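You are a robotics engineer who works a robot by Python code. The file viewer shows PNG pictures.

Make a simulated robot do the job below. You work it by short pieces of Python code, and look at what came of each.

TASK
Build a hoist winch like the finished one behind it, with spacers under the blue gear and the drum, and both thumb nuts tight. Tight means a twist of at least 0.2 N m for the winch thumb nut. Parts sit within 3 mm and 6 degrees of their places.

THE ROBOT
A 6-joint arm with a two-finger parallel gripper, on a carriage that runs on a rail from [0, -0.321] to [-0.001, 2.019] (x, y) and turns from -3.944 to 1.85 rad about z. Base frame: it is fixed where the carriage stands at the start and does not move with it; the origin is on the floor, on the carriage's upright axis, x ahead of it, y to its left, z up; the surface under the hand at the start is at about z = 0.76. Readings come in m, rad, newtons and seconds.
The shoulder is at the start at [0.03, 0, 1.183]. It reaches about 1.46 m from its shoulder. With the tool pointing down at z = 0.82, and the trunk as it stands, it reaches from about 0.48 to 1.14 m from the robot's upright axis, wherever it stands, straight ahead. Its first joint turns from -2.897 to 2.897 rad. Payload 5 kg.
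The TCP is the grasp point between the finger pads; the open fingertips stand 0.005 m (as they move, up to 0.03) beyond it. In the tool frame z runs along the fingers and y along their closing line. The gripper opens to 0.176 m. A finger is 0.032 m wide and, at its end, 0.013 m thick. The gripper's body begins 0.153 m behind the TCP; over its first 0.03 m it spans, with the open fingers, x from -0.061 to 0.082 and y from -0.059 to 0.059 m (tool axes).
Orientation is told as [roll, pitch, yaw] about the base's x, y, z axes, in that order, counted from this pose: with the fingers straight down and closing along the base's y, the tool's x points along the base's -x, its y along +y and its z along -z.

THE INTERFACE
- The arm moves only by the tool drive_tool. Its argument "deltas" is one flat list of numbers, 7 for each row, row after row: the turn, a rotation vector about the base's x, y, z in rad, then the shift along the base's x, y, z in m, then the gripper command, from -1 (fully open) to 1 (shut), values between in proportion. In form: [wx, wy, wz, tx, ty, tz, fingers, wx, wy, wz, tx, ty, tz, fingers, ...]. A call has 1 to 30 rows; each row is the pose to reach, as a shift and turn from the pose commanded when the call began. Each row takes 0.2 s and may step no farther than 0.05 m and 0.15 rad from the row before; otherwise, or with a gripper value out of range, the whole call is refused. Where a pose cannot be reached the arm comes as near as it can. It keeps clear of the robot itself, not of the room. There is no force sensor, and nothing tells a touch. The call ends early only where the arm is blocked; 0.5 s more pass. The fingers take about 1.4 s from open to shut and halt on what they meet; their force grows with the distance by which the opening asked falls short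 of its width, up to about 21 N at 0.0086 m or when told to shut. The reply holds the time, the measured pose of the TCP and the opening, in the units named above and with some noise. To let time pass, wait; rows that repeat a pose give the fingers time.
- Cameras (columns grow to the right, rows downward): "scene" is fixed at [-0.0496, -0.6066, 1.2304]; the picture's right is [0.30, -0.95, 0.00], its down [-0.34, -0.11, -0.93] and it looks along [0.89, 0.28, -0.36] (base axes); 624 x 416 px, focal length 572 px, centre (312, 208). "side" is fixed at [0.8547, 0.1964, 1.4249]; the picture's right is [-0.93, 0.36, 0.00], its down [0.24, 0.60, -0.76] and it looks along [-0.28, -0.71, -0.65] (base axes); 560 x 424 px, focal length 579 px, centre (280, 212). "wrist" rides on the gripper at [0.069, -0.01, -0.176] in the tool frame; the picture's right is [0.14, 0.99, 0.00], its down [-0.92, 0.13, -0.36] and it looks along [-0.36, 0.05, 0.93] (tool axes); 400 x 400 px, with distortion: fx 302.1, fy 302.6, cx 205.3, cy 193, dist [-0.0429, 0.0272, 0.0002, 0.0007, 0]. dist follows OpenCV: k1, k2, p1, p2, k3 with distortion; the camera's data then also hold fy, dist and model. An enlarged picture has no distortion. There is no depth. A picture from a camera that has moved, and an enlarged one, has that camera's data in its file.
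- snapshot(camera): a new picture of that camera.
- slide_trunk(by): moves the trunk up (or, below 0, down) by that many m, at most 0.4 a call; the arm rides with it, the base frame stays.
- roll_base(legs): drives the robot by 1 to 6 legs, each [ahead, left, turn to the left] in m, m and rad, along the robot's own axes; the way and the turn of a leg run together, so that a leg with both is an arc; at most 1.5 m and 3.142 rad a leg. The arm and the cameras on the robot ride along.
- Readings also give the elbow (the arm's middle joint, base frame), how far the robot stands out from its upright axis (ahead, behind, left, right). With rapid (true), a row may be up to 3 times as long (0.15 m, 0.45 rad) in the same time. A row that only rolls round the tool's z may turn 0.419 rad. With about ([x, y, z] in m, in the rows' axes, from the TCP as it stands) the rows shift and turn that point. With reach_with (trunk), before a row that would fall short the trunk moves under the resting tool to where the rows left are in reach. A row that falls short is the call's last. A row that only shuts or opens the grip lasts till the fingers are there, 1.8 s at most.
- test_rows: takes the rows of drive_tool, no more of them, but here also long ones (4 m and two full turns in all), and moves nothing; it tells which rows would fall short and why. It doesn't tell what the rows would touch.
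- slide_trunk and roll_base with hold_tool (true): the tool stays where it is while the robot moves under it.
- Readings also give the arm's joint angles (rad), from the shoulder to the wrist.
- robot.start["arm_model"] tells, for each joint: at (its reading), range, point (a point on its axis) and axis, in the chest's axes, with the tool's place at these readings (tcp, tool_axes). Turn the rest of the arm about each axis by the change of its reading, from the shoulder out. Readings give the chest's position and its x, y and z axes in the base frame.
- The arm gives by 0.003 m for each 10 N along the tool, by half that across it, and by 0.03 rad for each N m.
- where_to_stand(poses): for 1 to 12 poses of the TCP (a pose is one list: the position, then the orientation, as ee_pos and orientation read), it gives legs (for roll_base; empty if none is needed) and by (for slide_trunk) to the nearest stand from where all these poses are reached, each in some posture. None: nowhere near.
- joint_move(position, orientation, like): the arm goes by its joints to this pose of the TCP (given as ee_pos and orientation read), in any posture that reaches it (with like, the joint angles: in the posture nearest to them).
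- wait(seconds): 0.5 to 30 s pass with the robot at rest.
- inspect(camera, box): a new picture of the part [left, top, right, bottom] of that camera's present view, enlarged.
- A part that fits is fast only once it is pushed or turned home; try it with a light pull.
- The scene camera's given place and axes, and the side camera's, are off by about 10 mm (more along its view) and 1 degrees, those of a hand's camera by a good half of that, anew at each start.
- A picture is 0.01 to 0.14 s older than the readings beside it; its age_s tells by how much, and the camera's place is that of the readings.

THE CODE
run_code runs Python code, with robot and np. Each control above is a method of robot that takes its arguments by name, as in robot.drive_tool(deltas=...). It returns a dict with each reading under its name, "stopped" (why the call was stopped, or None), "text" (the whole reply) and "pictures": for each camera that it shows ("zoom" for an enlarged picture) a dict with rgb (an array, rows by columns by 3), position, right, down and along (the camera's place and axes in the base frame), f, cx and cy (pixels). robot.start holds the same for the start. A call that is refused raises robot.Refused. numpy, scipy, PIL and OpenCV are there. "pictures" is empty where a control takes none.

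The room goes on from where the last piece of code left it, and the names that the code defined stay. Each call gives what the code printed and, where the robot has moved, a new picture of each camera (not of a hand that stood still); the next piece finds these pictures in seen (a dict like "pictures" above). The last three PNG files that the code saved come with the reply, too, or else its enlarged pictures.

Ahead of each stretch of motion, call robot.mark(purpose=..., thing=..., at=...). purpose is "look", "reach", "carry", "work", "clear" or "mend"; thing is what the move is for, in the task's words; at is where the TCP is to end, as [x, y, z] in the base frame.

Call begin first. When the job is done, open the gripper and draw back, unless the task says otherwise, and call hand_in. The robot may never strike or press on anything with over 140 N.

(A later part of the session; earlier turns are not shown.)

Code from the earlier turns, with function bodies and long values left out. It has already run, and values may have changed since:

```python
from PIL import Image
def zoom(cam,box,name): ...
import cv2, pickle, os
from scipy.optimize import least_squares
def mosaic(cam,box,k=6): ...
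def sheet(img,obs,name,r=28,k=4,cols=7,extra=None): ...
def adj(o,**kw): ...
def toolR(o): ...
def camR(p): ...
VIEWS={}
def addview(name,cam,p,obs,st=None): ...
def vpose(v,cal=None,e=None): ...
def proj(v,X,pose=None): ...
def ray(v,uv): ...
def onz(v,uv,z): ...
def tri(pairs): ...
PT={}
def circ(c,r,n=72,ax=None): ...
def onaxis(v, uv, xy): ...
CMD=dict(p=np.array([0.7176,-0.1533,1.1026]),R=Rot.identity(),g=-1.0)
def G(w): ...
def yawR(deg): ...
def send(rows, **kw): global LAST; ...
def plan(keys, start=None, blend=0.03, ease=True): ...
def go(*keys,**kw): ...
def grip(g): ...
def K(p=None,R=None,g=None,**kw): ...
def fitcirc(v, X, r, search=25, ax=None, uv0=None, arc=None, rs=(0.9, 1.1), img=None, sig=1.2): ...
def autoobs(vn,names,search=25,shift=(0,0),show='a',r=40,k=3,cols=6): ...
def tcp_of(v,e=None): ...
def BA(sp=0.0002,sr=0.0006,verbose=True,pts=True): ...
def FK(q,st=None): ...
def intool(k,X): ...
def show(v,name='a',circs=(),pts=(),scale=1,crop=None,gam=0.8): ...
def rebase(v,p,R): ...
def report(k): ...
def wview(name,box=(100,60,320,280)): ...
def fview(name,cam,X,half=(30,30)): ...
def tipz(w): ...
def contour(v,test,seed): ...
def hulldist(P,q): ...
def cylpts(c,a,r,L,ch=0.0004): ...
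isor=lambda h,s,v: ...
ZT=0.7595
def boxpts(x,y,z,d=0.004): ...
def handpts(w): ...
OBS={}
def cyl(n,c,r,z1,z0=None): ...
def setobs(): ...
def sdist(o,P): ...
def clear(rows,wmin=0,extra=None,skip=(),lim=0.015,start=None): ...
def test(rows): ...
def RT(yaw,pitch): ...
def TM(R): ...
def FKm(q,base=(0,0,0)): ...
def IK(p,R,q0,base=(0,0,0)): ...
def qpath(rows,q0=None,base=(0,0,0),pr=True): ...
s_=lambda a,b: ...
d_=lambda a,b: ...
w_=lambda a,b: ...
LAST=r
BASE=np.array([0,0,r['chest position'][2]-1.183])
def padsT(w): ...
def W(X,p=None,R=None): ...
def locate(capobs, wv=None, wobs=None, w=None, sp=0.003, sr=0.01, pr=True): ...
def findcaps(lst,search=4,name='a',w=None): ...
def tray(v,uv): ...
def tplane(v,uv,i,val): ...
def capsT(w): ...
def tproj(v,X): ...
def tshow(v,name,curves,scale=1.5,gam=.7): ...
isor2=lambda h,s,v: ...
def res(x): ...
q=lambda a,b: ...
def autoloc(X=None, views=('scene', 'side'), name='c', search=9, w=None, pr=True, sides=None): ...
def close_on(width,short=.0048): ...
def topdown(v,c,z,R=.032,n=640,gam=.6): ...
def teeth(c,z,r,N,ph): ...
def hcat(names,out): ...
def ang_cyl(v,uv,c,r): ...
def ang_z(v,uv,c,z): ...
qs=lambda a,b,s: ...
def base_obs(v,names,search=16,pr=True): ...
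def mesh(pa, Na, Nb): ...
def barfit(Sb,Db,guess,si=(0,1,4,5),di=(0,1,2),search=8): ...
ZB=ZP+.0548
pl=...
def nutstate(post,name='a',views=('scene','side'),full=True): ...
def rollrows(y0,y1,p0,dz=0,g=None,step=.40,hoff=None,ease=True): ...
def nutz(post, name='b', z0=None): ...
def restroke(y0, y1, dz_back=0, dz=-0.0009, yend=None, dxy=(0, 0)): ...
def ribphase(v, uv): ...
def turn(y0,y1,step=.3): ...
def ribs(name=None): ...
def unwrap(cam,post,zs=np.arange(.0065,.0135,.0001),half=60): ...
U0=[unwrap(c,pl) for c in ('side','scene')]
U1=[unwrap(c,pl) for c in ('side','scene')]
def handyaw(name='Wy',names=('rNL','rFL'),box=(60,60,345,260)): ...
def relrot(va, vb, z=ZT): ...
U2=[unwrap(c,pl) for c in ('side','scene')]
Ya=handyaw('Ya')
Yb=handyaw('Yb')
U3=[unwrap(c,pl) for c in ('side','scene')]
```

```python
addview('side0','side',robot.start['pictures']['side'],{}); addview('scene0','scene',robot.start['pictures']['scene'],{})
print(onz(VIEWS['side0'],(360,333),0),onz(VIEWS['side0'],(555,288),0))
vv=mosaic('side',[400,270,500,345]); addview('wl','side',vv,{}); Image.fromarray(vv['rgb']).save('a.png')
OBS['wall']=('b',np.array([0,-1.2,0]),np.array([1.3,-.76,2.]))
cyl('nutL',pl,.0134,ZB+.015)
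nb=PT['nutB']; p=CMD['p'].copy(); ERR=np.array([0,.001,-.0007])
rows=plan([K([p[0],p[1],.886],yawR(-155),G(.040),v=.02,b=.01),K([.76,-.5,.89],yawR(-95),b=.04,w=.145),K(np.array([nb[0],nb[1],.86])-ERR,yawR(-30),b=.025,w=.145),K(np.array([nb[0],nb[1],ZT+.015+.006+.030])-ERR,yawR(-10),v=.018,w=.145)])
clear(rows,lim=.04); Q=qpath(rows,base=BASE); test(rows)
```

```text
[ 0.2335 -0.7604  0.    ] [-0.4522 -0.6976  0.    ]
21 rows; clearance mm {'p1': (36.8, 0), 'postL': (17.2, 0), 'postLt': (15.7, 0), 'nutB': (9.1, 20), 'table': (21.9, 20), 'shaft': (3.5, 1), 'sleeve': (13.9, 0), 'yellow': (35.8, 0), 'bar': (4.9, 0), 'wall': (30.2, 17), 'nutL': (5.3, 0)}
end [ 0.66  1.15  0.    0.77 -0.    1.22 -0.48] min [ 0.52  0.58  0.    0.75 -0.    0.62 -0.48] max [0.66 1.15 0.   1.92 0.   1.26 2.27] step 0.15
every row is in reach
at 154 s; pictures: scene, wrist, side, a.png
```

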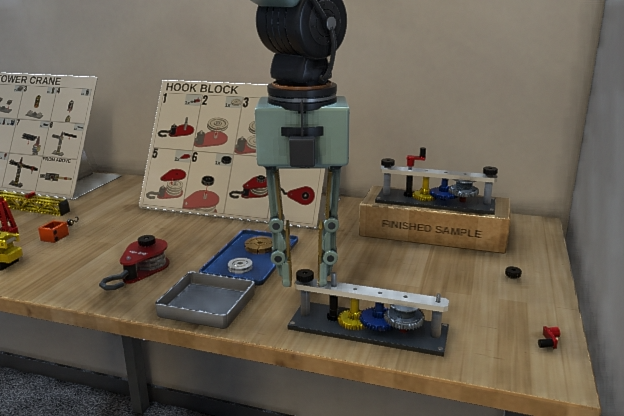

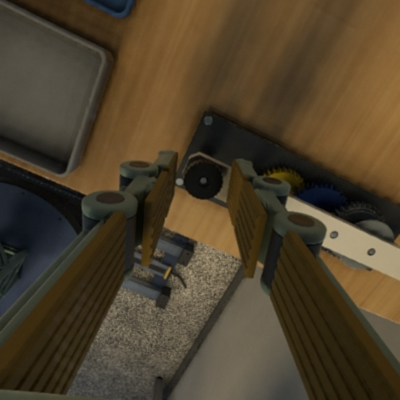

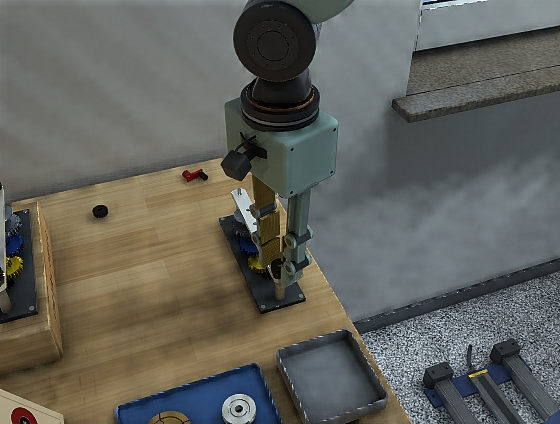

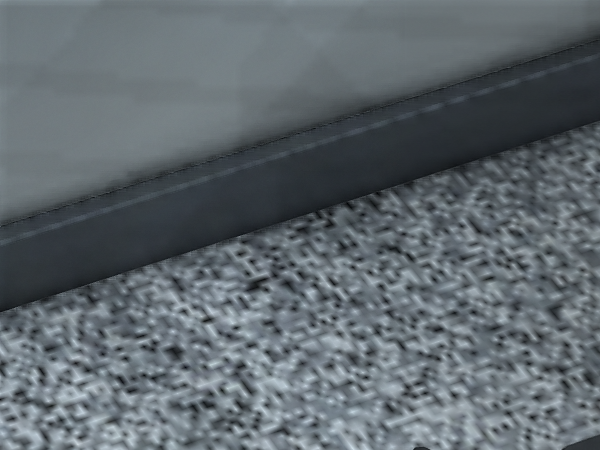

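```python
rows=plan([K([p[0],p[1],.888],g=G(.040),v=.022,b=.008),K([.76,-.5,.89],yawR(-95),b=.04,w=.145),K(np.array([nb[0],nb[1],.86])-ERR,yawR(-28),b=.025,w=.145),K(np.array([nb[0],nb[1],ZT+.015+.006+.030])-ERR,yawR(-5),v=.018,w=.145)])
clear(rows,lim=.04)
robot.mark(purpose='reach',thing='second thumb nut',at=[float(nb[0]),float(nb[1]),ZT+.033])
r=send(rows)
```

```text
22 rows; clearance mm {'p1': (36.9, 0), 'postL': (17.5, 0), 'postLt': (15.7, 0), 'nutB': (9.1, 21), 'table': (21.9, 21), 'shaft': (4.0, 0), 'sleeve': (14.3, 0), 'yellow': (36.0, 0), 'sample2': (38.5, 21), 'bar': (5.2, 0), 'wall': (31.4, 18), 'nutL': (5.3, 0)}
t 158.7 pos [0.8785, -0.652, 0.8101] ori [0.003, 0.003, -0.084] w 0.0397 err mm [ 1.29  0.07 -1.1 ] mrad [3.2 2.7 3.3] q [0.656, 1.159, 0.0, 0.754, 0.002, 1.234, -0.572]
at 159 s; pictures: scene, wrist, side
```

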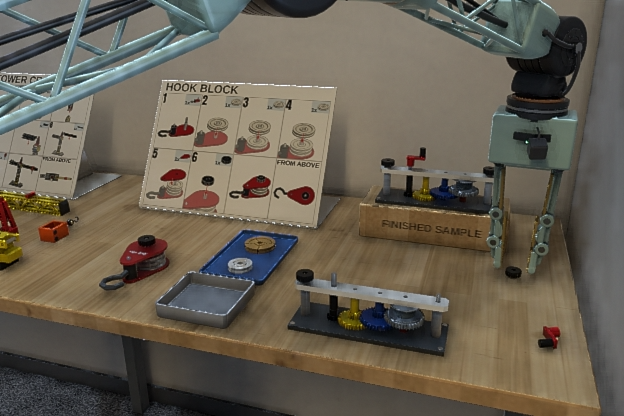

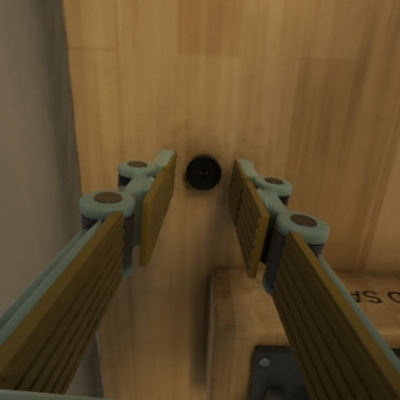

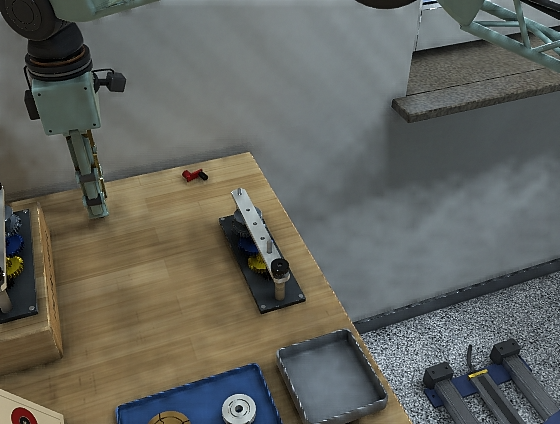

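```python
co,fv=autoloc(views=('scene',),name='c')
W30=wview('W30',(160,125,250,215)); uv,rr,sc,E=fitcirc(W30,nb,.013,24,rs=(.96,1.04)); print(rr,sc)
pt,Rt_=locate(co,W30,dict(nutB=uv),sr=.004); print('in tool',(nb-pt)@TM(Rt_))
show(W30,'a',circs=[(nb,.013),(nb,.0036)],scale=1.2,gam=.45)
nutz(pl)
```

```text
0.013069333333333334 0.8659427937421414
true-cmd mm [ 0.68  0.23 -1.07] mrad [2.6 0.3 1.1] dw -0.12 sd [0.27 0.09 0.24 1.39 3.75 3.19 0.16] res [-0.1  0.  -0.  -0.3 -0.5  0.4  0.4 -0.2  0.2  0.1]
in tool [0.0007 0.0006 0.0359]
gap mm [('scene', np.float64(-0.1), np.float64(1.69)), ('side', np.float64(-0.45), np.float64(1.5))]
at 159 s; pictures: c.png, a.png, b.png
```

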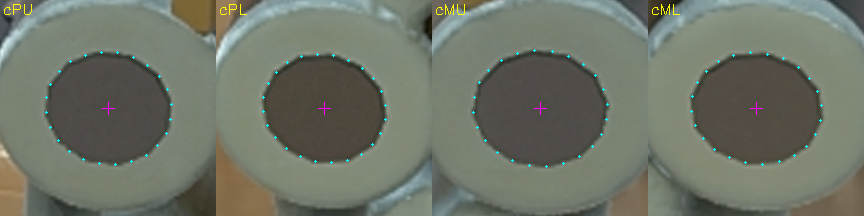

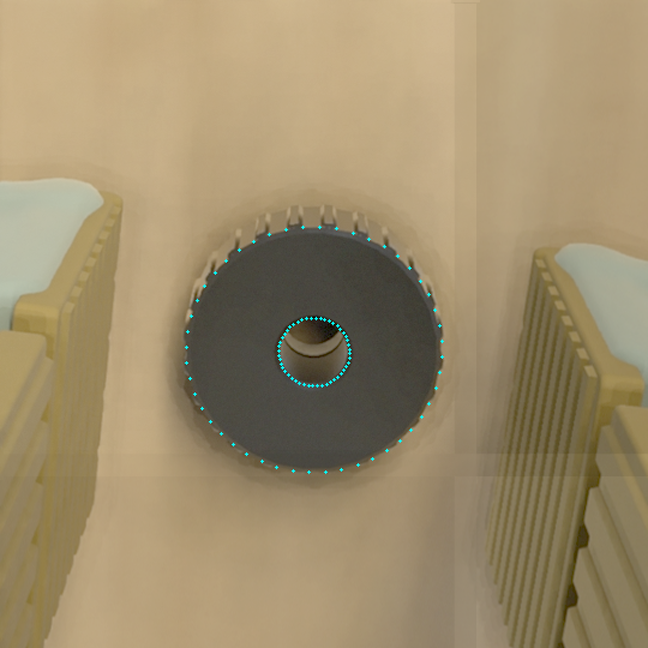

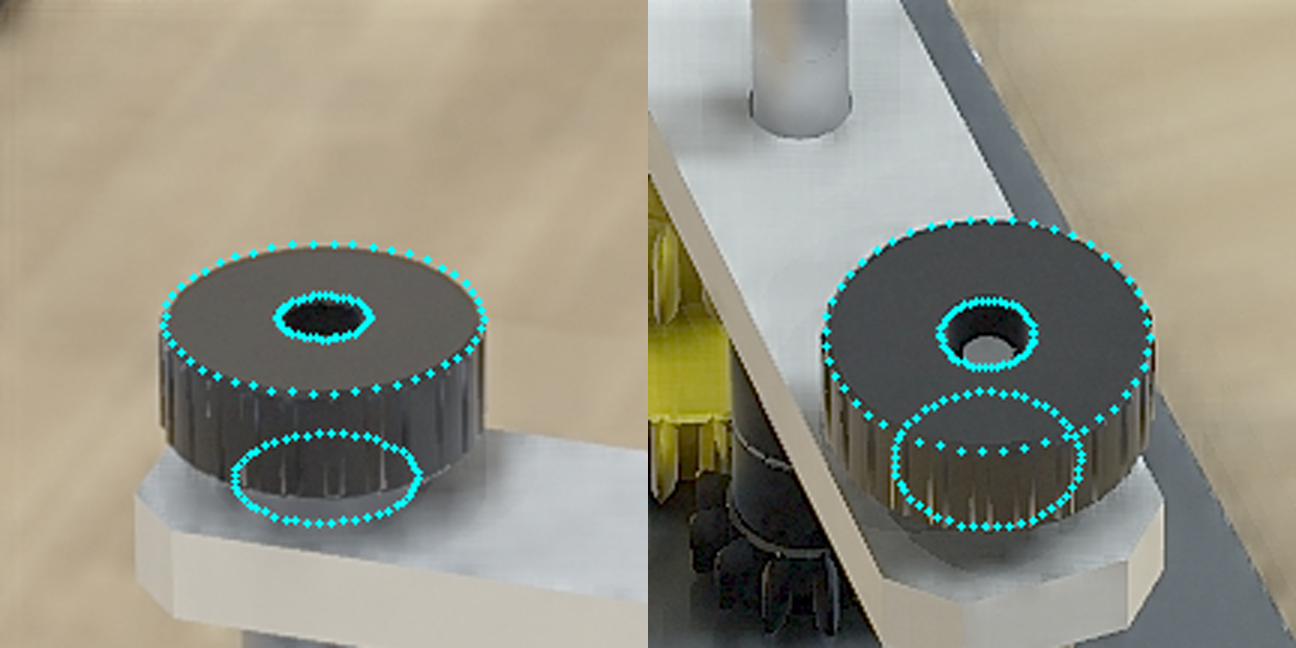

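```python
OBS.pop('nutB')
d=(nb-pt)@TM(Rt_); p=CMD['p']+TM(Rt_)@(d*[1,1,0])-[0,0,d[2]-.0178]
r=go(K(p,v=.009))
r=close_on(.026,.0055)
Wg=wview('Wg',(160,125,250,225)); uv,rr,sc,E=fitcirc(Wg,W([0,0,.0178]),.013,20,rs=(.96,1.04)); Htop=tplane(Wg,uv,2,.0178); print(Htop,rr,sc)
tshow(Wg,'a',[circ(Htop,.0036,48),circ(Htop,.013,48)],scale=1.1,gam=.45)
if LAST['grip_width']>.023:
    pr_=PT['postR']; c=CMD['p'].copy(); ERR=np.array([0.0007,.0007,-.0005]); Rn=yawR(123)
    robot.mark(purpose='carry',thing='second thumb nut',at=[float(pr_[0]),float(pr_[1]),ZB+.037])
    tgt=pr_+[0,0,.006+.0326]-TM(Rn)@(Htop*[1,1,0])-ERR
    rows=plan([K([c[0]-.008,c[1]+.008,.85],yawR(8),v=.03,b=.03,w=.145),K([.78,-.585,.885],yawR(50),b=.03,w=.145),K([tgt[0]+.003,tgt[1],.890],yawR(112),b=.012,w=.145),K(tgt,Rn,v=.01,w=.145)]); clear(rows,wmin=.026,extra=cylpts([0,0,.0252],[0,0,1],.013,.015),lim=.04); qpath(rows,base=BASE)
    r=send(rows)
```

```text
t 159.8 pos [0.8772, -0.6516, 0.7918] ori [0.003, 0.001, -0.087] w 0.0397 err mm [ 0.66 -0.2  -1.32] mrad [3.1 0.7 0.3] q [0.656, 1.168, 0.0, 0.771, 0.002, 1.206, -0.569]
t 160.9 pos [0.877, -0.651, 0.7933] ori [0.003, 0.001, -0.087] w 0.0259 err mm [0.46 0.4  0.18] mrad [3.1 0.7 0.3] q [0.656, 1.168, 0.0, 0.771, 0.002, 1.206, -0.569]
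[0.0003 0.0001 0.0178] 0.012930666666666667 0.7789949117632055
18 rows; clearance mm {'p3': (27.9, 17), 'postR': (26.7, 17), 'postRt': (10.8, 17), 'table': (5.5, 0), 'sample2': (29.2, 0), 'drum': (28.9, 17), 'bar': (18.5, 17), 'wall': (39.4, 0)}
end [ 0.72  0.71  0.    1.63  0.    0.8  -2.87] min [ 0.66  0.7   0.    0.79 -0.    0.8  -2.87] max [ 0.72  1.15  0.    1.63  0.    1.22 -0.62] step 0.15
t 165.0 pos [0.6515, -0.5459, 0.8715] ori [0.0, 0.0, 2.146] w 0.0259 err mm [ 1.48  0.41 -1.98] mrad [ 0.   0.  -0.8] q [0.723, 0.712, 0.0, 1.632, 0.002, 0.796, -2.869]
at 165 s; pictures: scene, wrist, side, a.png
```

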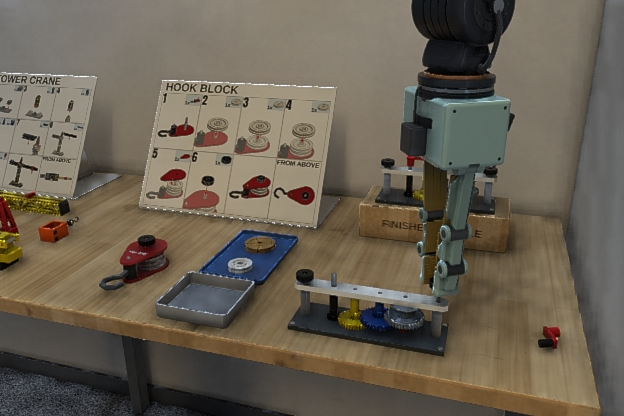

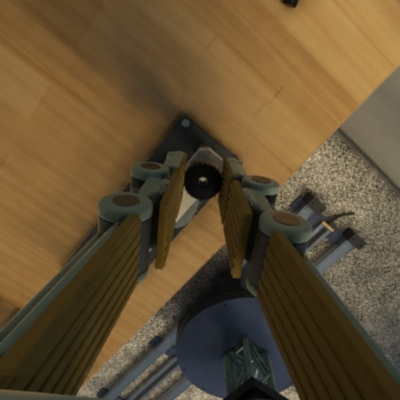

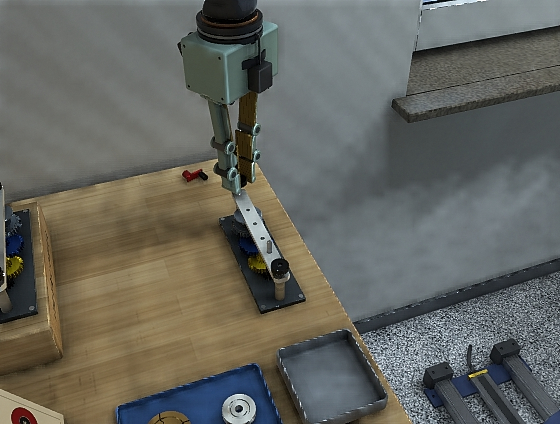

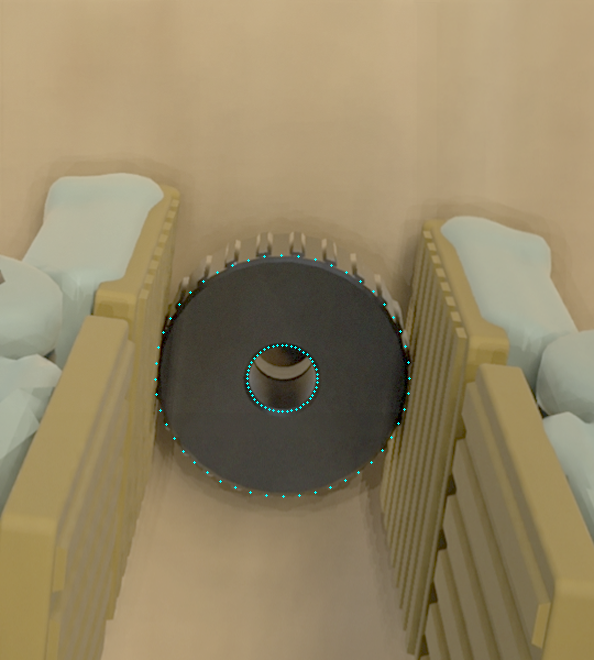

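```python
co,fv=autoloc(name='c')
W31=wview('W31',(110,60,300,240)); uv,rr,sc,E=fitcirc(W31,W(Htop),.013,10,rs=(.96,1.04)); Htop=tplane(W31,uv,2,.0178); print(Htop,rr,sc)
pt,Rt_=locate(co,W31,{},sr=.004)
off=W(Htop+[0,0,.0148],pt,Rt_)-pr_; print('offset mm',off*1000)
show(W31,'a',circs=[(W(Htop,pt,Rt_),.013),(W(Htop,pt,Rt_),.0036),(PT['rNR'],.0033),(PT['rFR'],.0033),(PT['p3'],.0016)],scale=.9,gam=.55)
```

```text
[0.0003 0.0001 0.0178] 0.012930666666666667 1.0714213705149052
true-cmd mm [ 0.58  0.75 -0.63] mrad [ 1.5 -1.2 -3.7] dw -0.63 sd [0.16 0.21 0.13 2.34 2.29 2.91 0.25] res [ 0.7 -0.5  0.4 -0.8  0.5  0.5  0.3  0.5  0.4  0.4  0.   0.2]
offset mm [-0.0991  0.0574  5.8694]
at 165 s; pictures: c.png, a.png
```

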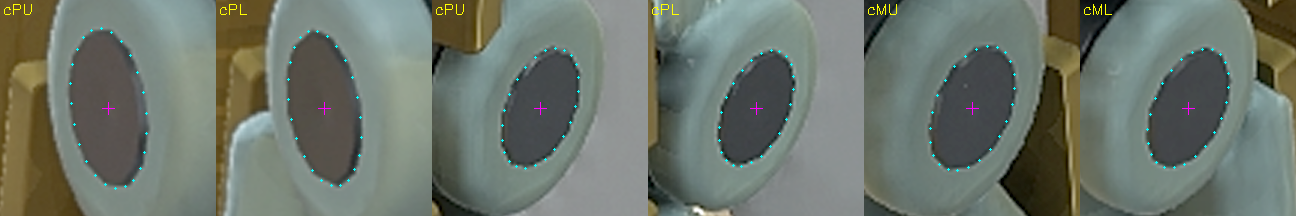

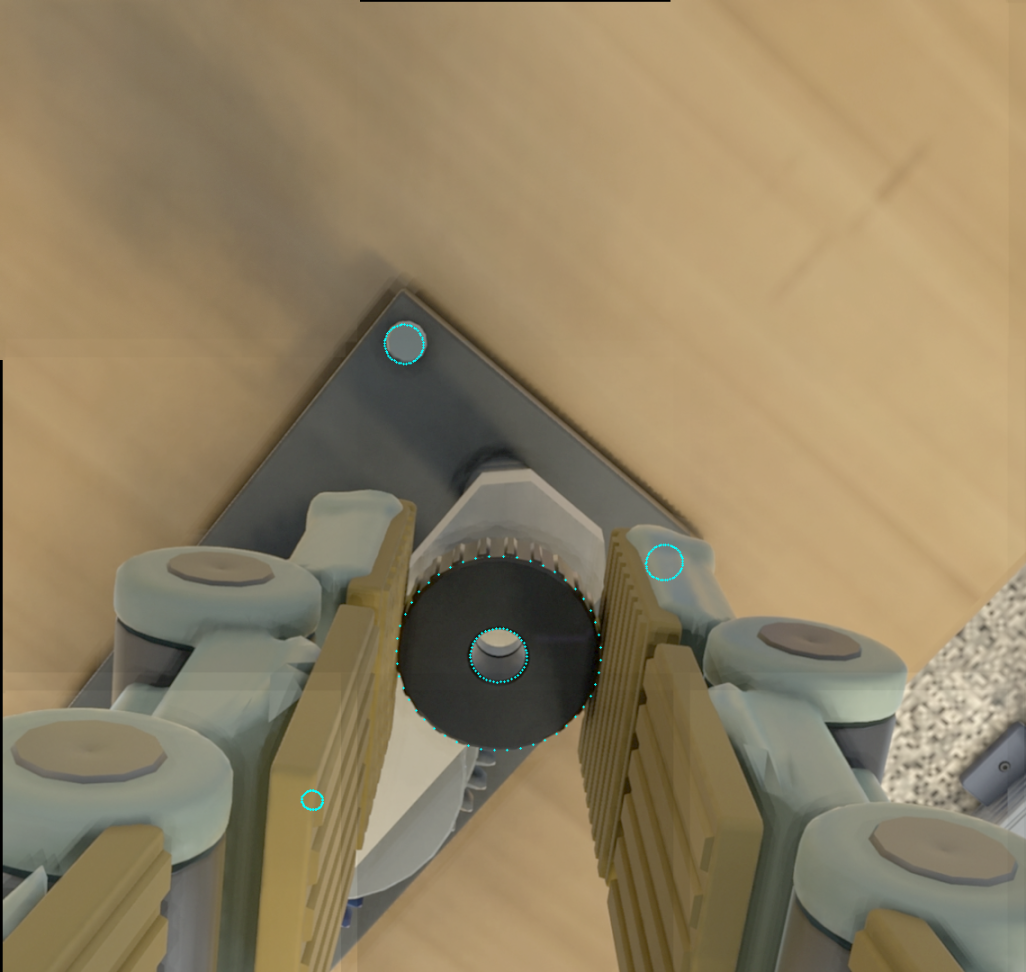

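```python
p=CMD['p'].copy()
r=go(K(p-[0,0,.010],v=.005,b=.001),K(p-[0,0,.0142],v=.002))
pt,Rt_=nutstate(pr_)
```

```text
t 166.4 pos [0.6516, -0.5453, 0.8596] ori [0.0, 0.0, 2.144] w 0.0259 err mm [1.58 1.01 0.32] mrad [ 0.   0.  -2.8] q [0.723, 0.726, 0.0, 1.639, 0.003, 0.777, -2.869]
hand-cmd mm [0.75 0.31 0.14] | nut top in tool at the same z [ 0.69  0.11 17.8 ] or same x: z 19.05 r 12.92 | tips over bar 7.96 | gap if unslipped 4.52 | axis in tool [-0.08 -0.06]
at 166 s; pictures: scene, wrist, side, a.png
```

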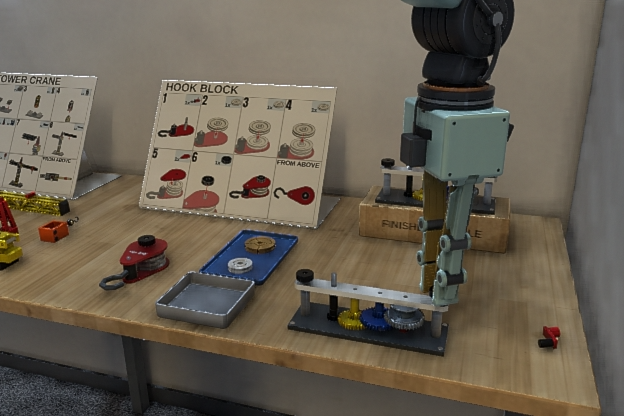

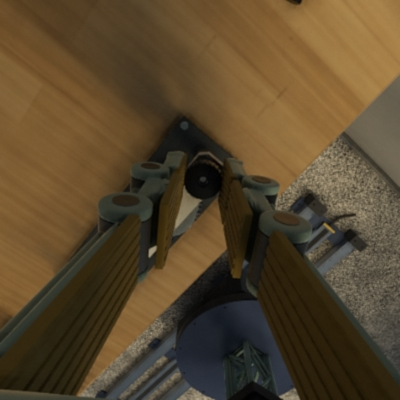

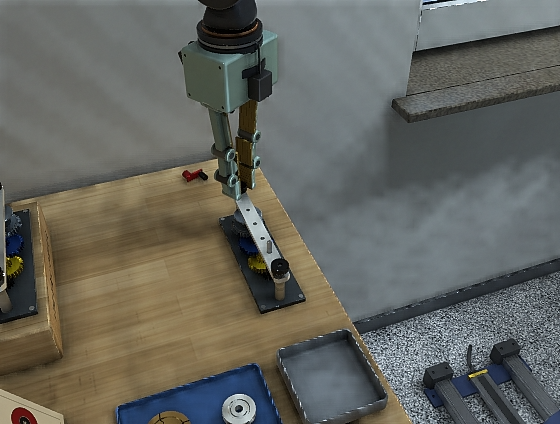

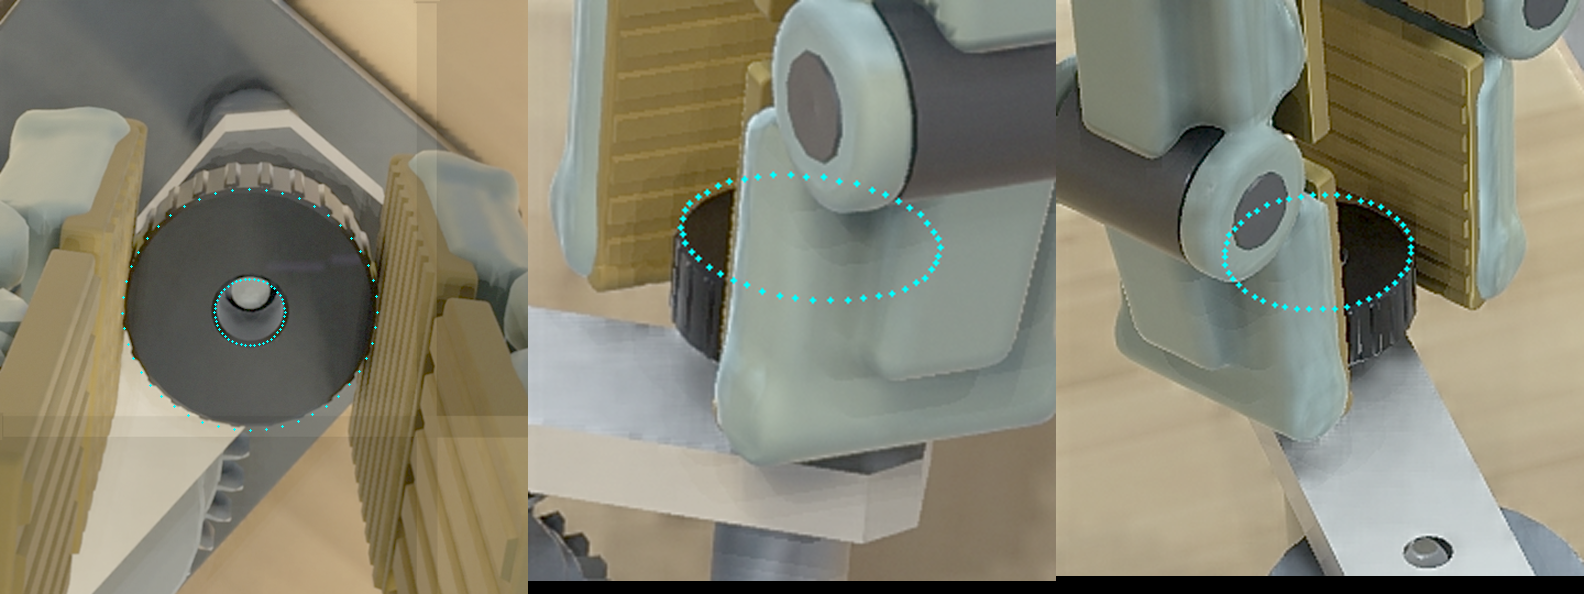

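```python
robot.mark(purpose='work',thing='second thumb nut: screw it down',at=[float(x) for x in CMD['p']-[0,0,.004]])
rows=rollrows(123,-207,CMD['p'],dz=-.0012); clear(rows,wmin=.026,skip=('postR','postRt'))
r=send(rows); nutz(pr_,'c')
restroke(123,-207,dz_back=-.0008)
nutz(pr_)
```

```text
16 rows; clearance mm {'p3': (12.9, 12), 'bar': (6.6, 15)}
t 170.7 pos [0.6506, -0.5464, 0.8582] ori [-0.001, 0.001, 2.668] w 0.0256 err mm [ 0.58 -0.09  0.12] mrad [ 0.4 -1.3 -2.4] q [0.721, 0.726, 0.0, 1.641, 0.0, 0.77, 2.892]
gap mm [('scene', np.float64(3.0), np.float64(1.29)), ('side', np.float64(2.9), np.float64(0.58))]
t 171.4 pos [0.6504, -0.5459, 0.8572] ori [0.0, 0.001, 2.668] w 0.0348 err mm [ 0.38  0.41 -0.88] mrad [-0.5 -0.9 -2.4] q [0.721, 0.726, 0.0, 1.642, 0.0, 0.768, 2.894]
t 175.8 pos [0.6506, -0.5464, 0.8571] ori [-0.003, -0.003, 2.151] w 0.0348 err mm [ 0.58 -0.09 -0.18] mrad [ 4.2 -0.9  4.2] q [0.724, 0.73, 0.0, 1.639, 0.005, 0.775, -2.878]
t 176.3 pos [0.6508, -0.5462, 0.8568] ori [-0.003, -0.003, 2.151] w 0.026 err mm [ 0.78  0.11 -0.48] mrad [ 4.2 -0.9  4.2] q [0.723, 0.73, 0.0, 1.639, 0.005, 0.775, -2.878]
t 180.6 pos [0.651, -0.5464, 0.8554] ori [0.002, 0.003, 2.664] w 0.026 err mm [ 0.98 -0.09 -0.98] mrad [-3.1 -1.8 -6.4] q [0.723, 0.73, 0.0, 1.641, 0.002, 0.77, 2.896]
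[226.8567 286.929 ] [226.9817 288.304 ]
gap mm [('scene', np.float64(2.0), np.float64(1.25)), ('side', np.float64(7.45), np.float64(0.63))]
at 181 s; pictures: scene, wrist, side, c.png, a.png, b.png
```

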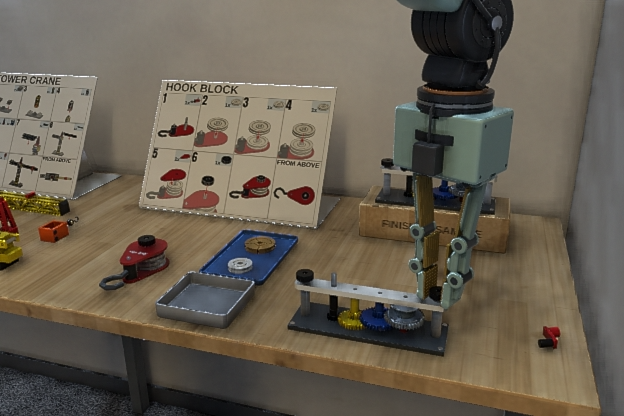

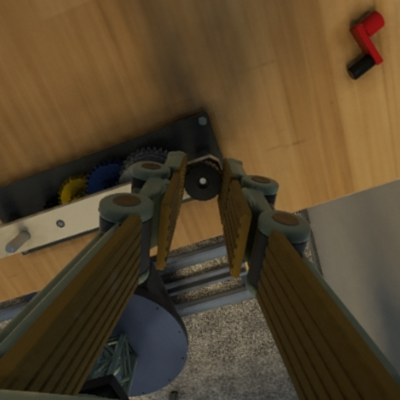

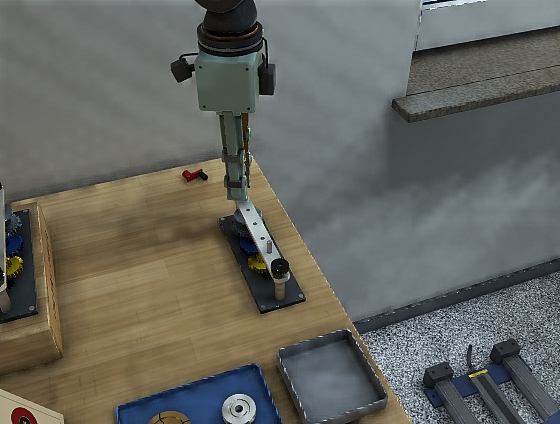

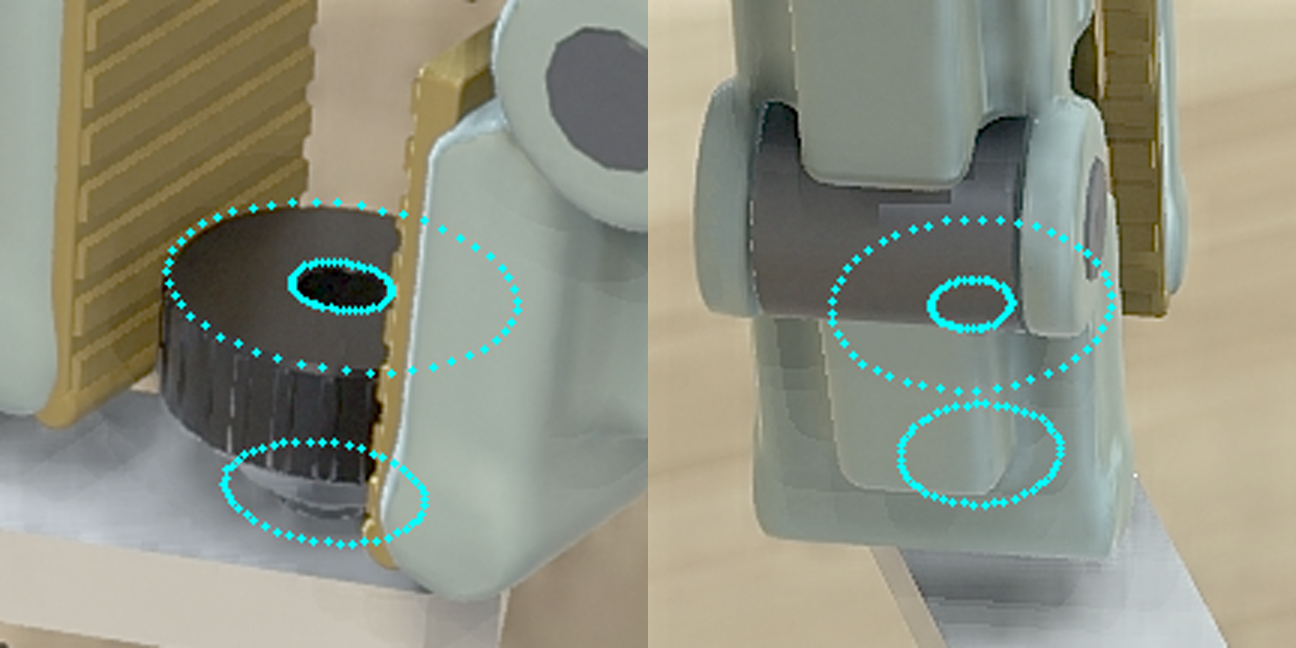

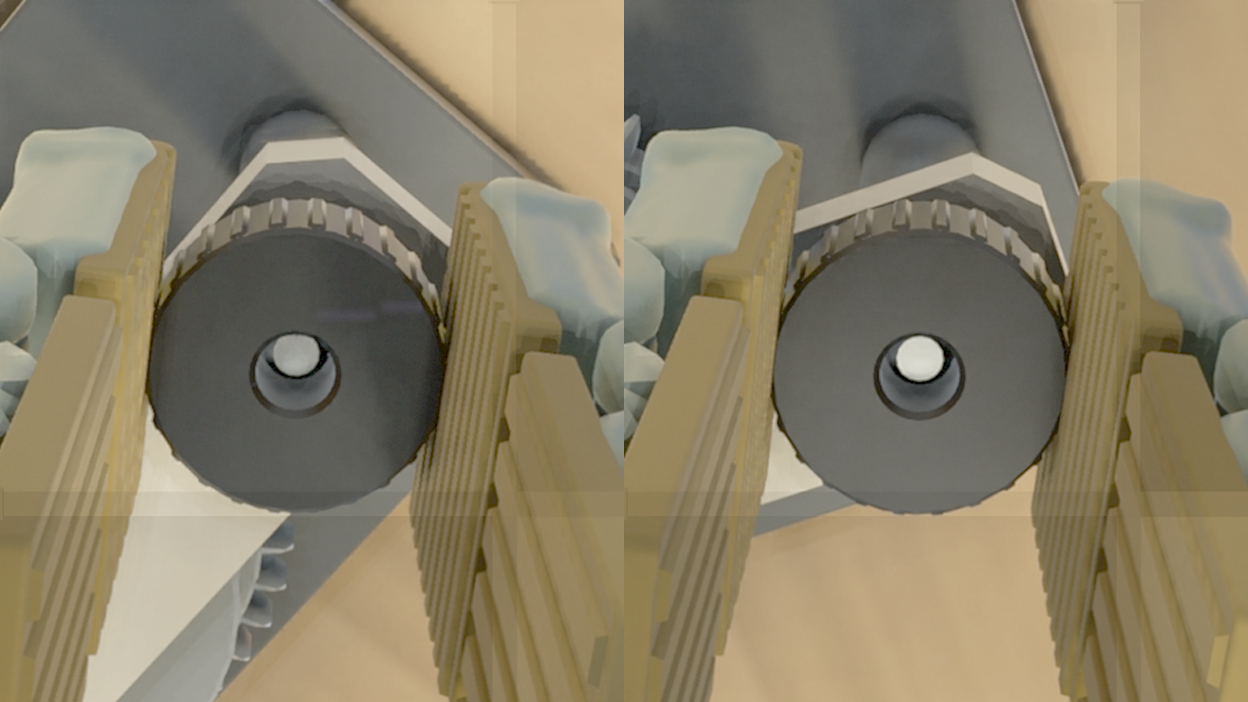

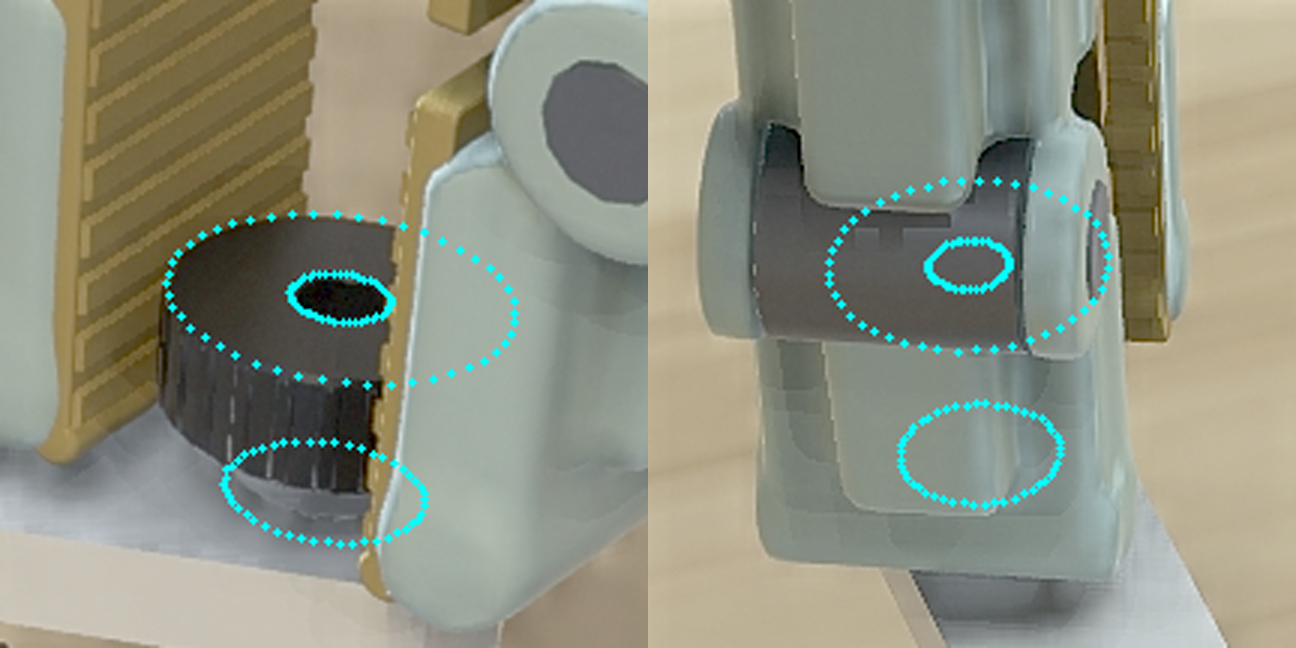

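```python
restroke(123,-207,dz_back=.0002); nutz(pr_,'c')
restroke(123,-207,dz_back=.0004); nutz(pr_)
os.remove('c.png')
```

```text
t 181.3 pos [0.6511, -0.5475, 0.8564] ori [0.0, 0.002, 2.673] w 0.0346 err mm [ 1.08 -1.19  0.02] mrad [-0.9 -1.8  2.6] q [0.723, 0.728, 0.0, 1.642, 0.002, 0.77, 2.885]
t 185.7 pos [0.6512, -0.5473, 0.8561] ori [0.005, -0.001, 2.154] w 0.0346 err mm [ 1.18 -0.99 -0.48] mrad [-1.9  4.7  7.2] q [0.721, 0.73, 0.0, 1.641, -0.005, 0.773, -2.871]
t 186.2 pos [0.6512, -0.5454, 0.8555] ori [0.004, 0.0, 2.144] w 0.0254 err mm [ 1.18  0.91 -1.08] mrad [-2.2  3.4 -2.8] q [0.721, 0.73, 0.0, 1.639, -0.003, 0.773, -2.862]
t 190.6 pos [0.6499, -0.5456, 0.8552] ori [0.0, 0.003, 2.668] w 0.0254 err mm [-0.12  0.71 -0.48] mrad [-1.4 -2.7 -2.4] q [0.723, 0.73, 0.0, 1.644, 0.0, 0.764, 2.892]
[227.4817 283.054 ] [227.6067 283.679 ]
gap mm [('scene', np.float64(1.15), np.float64(1.13)), ('side', np.float64(6.4), np.float64(0.64))]
t 191.3 pos [0.6498, -0.5457, 0.8552] ori [0.0, 0.003, 2.668] w 0.0349 err mm [-0.22  0.61 -0.48] mrad [-1.4 -2.7 -2.4] q [0.723, 0.73, 0.0, 1.644, 0.0, 0.764, 2.892]
t 195.6 pos [0.6512, -0.5457, 0.855] ori [-0.001, 0.003, 2.154] w 0.0349 err mm [ 1.18  0.61 -1.08] mrad [-2.  -2.5  7.2] q [0.721, 0.73, 0.0, 1.642, 0.0, 0.77, -2.875]
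t 196.4 pos [0.6513, -0.5457, 0.8549] ori [-0.001, 0.002, 2.148] w 0.0253 err mm [ 1.28  0.61 -1.18] mrad [-1.1 -1.9  1.2] q [0.723, 0.73, 0.0, 1.642, 0.002, 0.77, -2.869]
t 200.7 pos [0.6516, -0.5474, 0.854] ori [0.004, 0.0, 2.668] w 0.0253 err mm [ 1.58 -1.09 -1.18] mrad [-3.6  1.8 -2.4] q [0.723, 0.73, 0.0, 1.642, -0.002, 0.768, 2.894]
[228.1067 279.054 ] [228.1067 279.804 ]
gap mm [('scene', np.float64(0.25), np.float64(1.14)), ('side', np.float64(7.0), np.float64(0.59))]
at 201 s; pictures: scene, wrist, side, a.png, b.png
```

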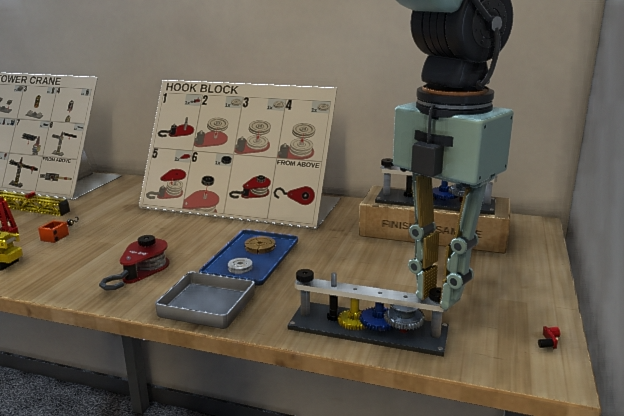

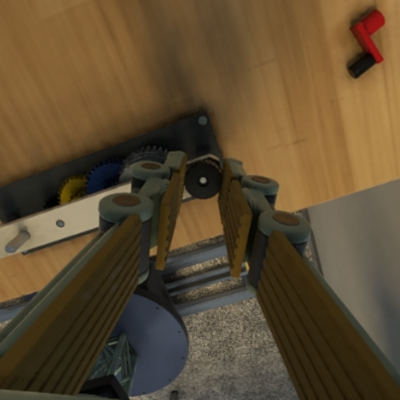

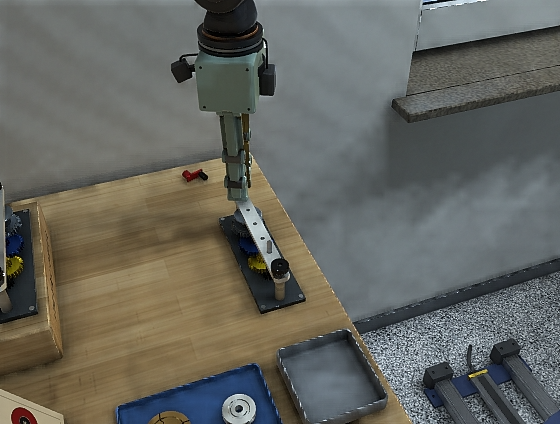

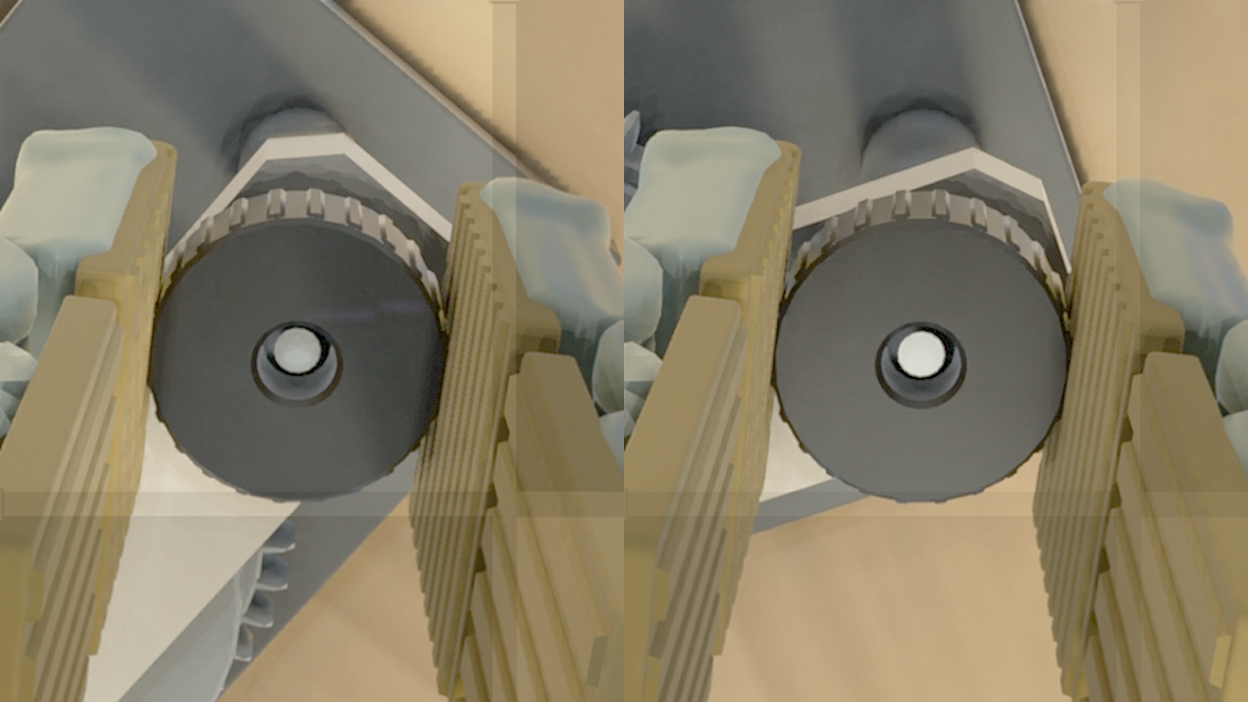

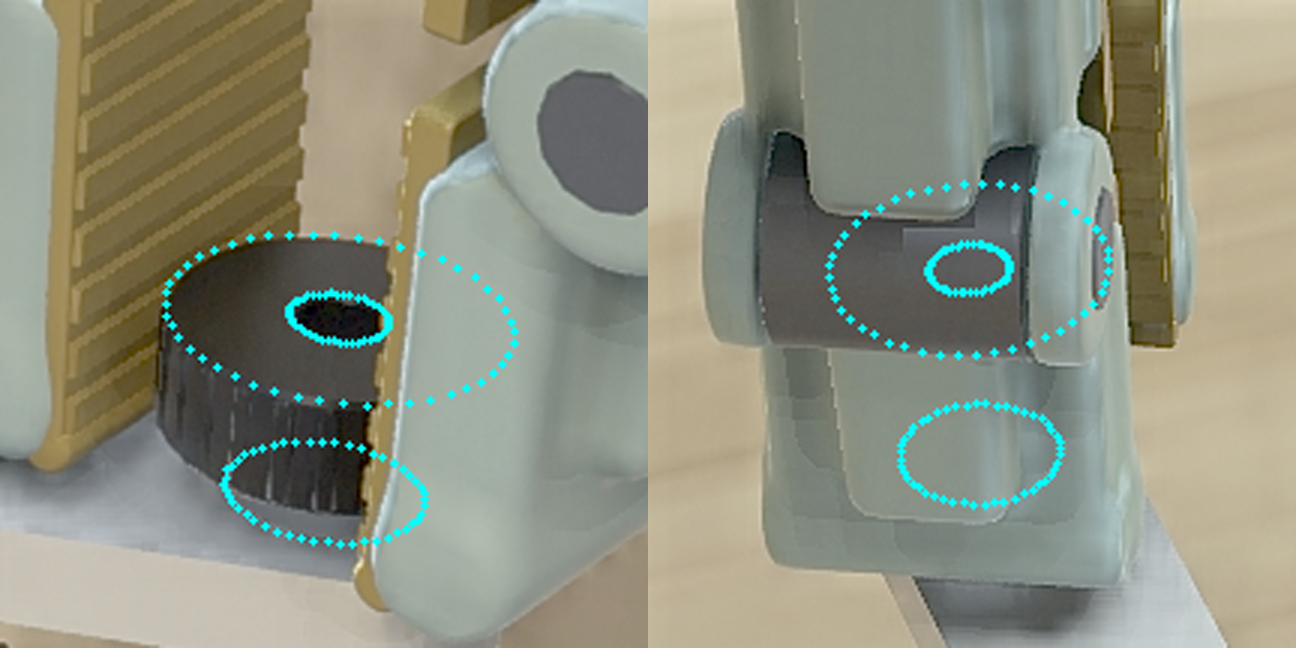

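```python
p=CMD['p'].copy(); r=grip(G(.035))
r=send(rollrows(-207,123,p,dz=-.0002))
r=grip(1.0); a=ribs('t0')
rows=rollrows(123,-5,CMD['p'],dz=-.0003,step=.38,ease=False); rows=rows+rollrows(-5,-115,rows[-1][0],dz=-.0001,step=.18,ease=False)
r=send(rows); b=ribs('t1'); print('knurl',ribphase(*a),ribphase(*b))
U0=[unwrap(c,pr_) for c in ('side','scene')]
turn(-115,-121,step=.1)
U1=[unwrap(c,pr_) for c in ('side','scene')]
nutz(pr_,'c')
Image.fromarray(np.vstack([U0[0],U1[0],np.zeros((10,960,3),np.uint8),U0[1],U1[1]])).save('b.png')
```

```text
t 201.4 pos [0.6515, -0.5475, 0.8541] ori [0.002, 0.0, 2.668] w 0.0351 err mm [ 1.48 -1.19 -1.08] mrad [-1.8  0.9 -2.4] q [0.723, 0.73, 0.0, 1.642, 0.0, 0.768, 2.892]
t 205.8 pos [0.6519, -0.5477, 0.8535] ori [0.002, -0.003, 2.154] w 0.0351 err mm [ 1.88 -1.39 -1.48] mrad [1.4 3.3 7.2] q [0.721, 0.731, 0.0, 1.639, -0.002, 0.773, -2.875]
t 206.3 pos [0.652, -0.5474, 0.8535] ori [0.0, -0.004, 2.145] w 0.0261 err mm [ 1.98 -1.09 -1.48] mrad [ 3.4  2.2 -1.8] q [0.721, 0.731, 0.0, 1.639, 0.0, 0.771, -2.866]
t 210.3 pos [0.6517, -0.5448, 0.854] ori [0.004, 0.007, -2.003] w 0.0261 err mm [ 1.68  1.51 -0.58] mrad [ 4.7 -6.6  4.1] q [0.723, 0.733, 0.0, 1.641, 0.01, 0.77, 1.272]
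knurl 1.0 11.3
t 211.2 pos [0.6516, -0.5452, 0.8539] ori [0.003, -0.009, -2.107] w 0.0255 err mm [ 1.58  1.11 -0.66] mrad [-9.3  2.   4.9] q [0.717, 0.731, 0.0, 1.644, -0.012, 0.763, 1.396]
knurl 11.3 -> 5.5 [224.9817 300.929 ] [226.2317 294.179 ]
gap mm [('scene', np.float64(-0.35), np.float64(0.57)), ('side', np.float64(0.05), np.float64(1.35))]
at 211 s; pictures: scene, wrist, side, a.png, c.png, b.png
```

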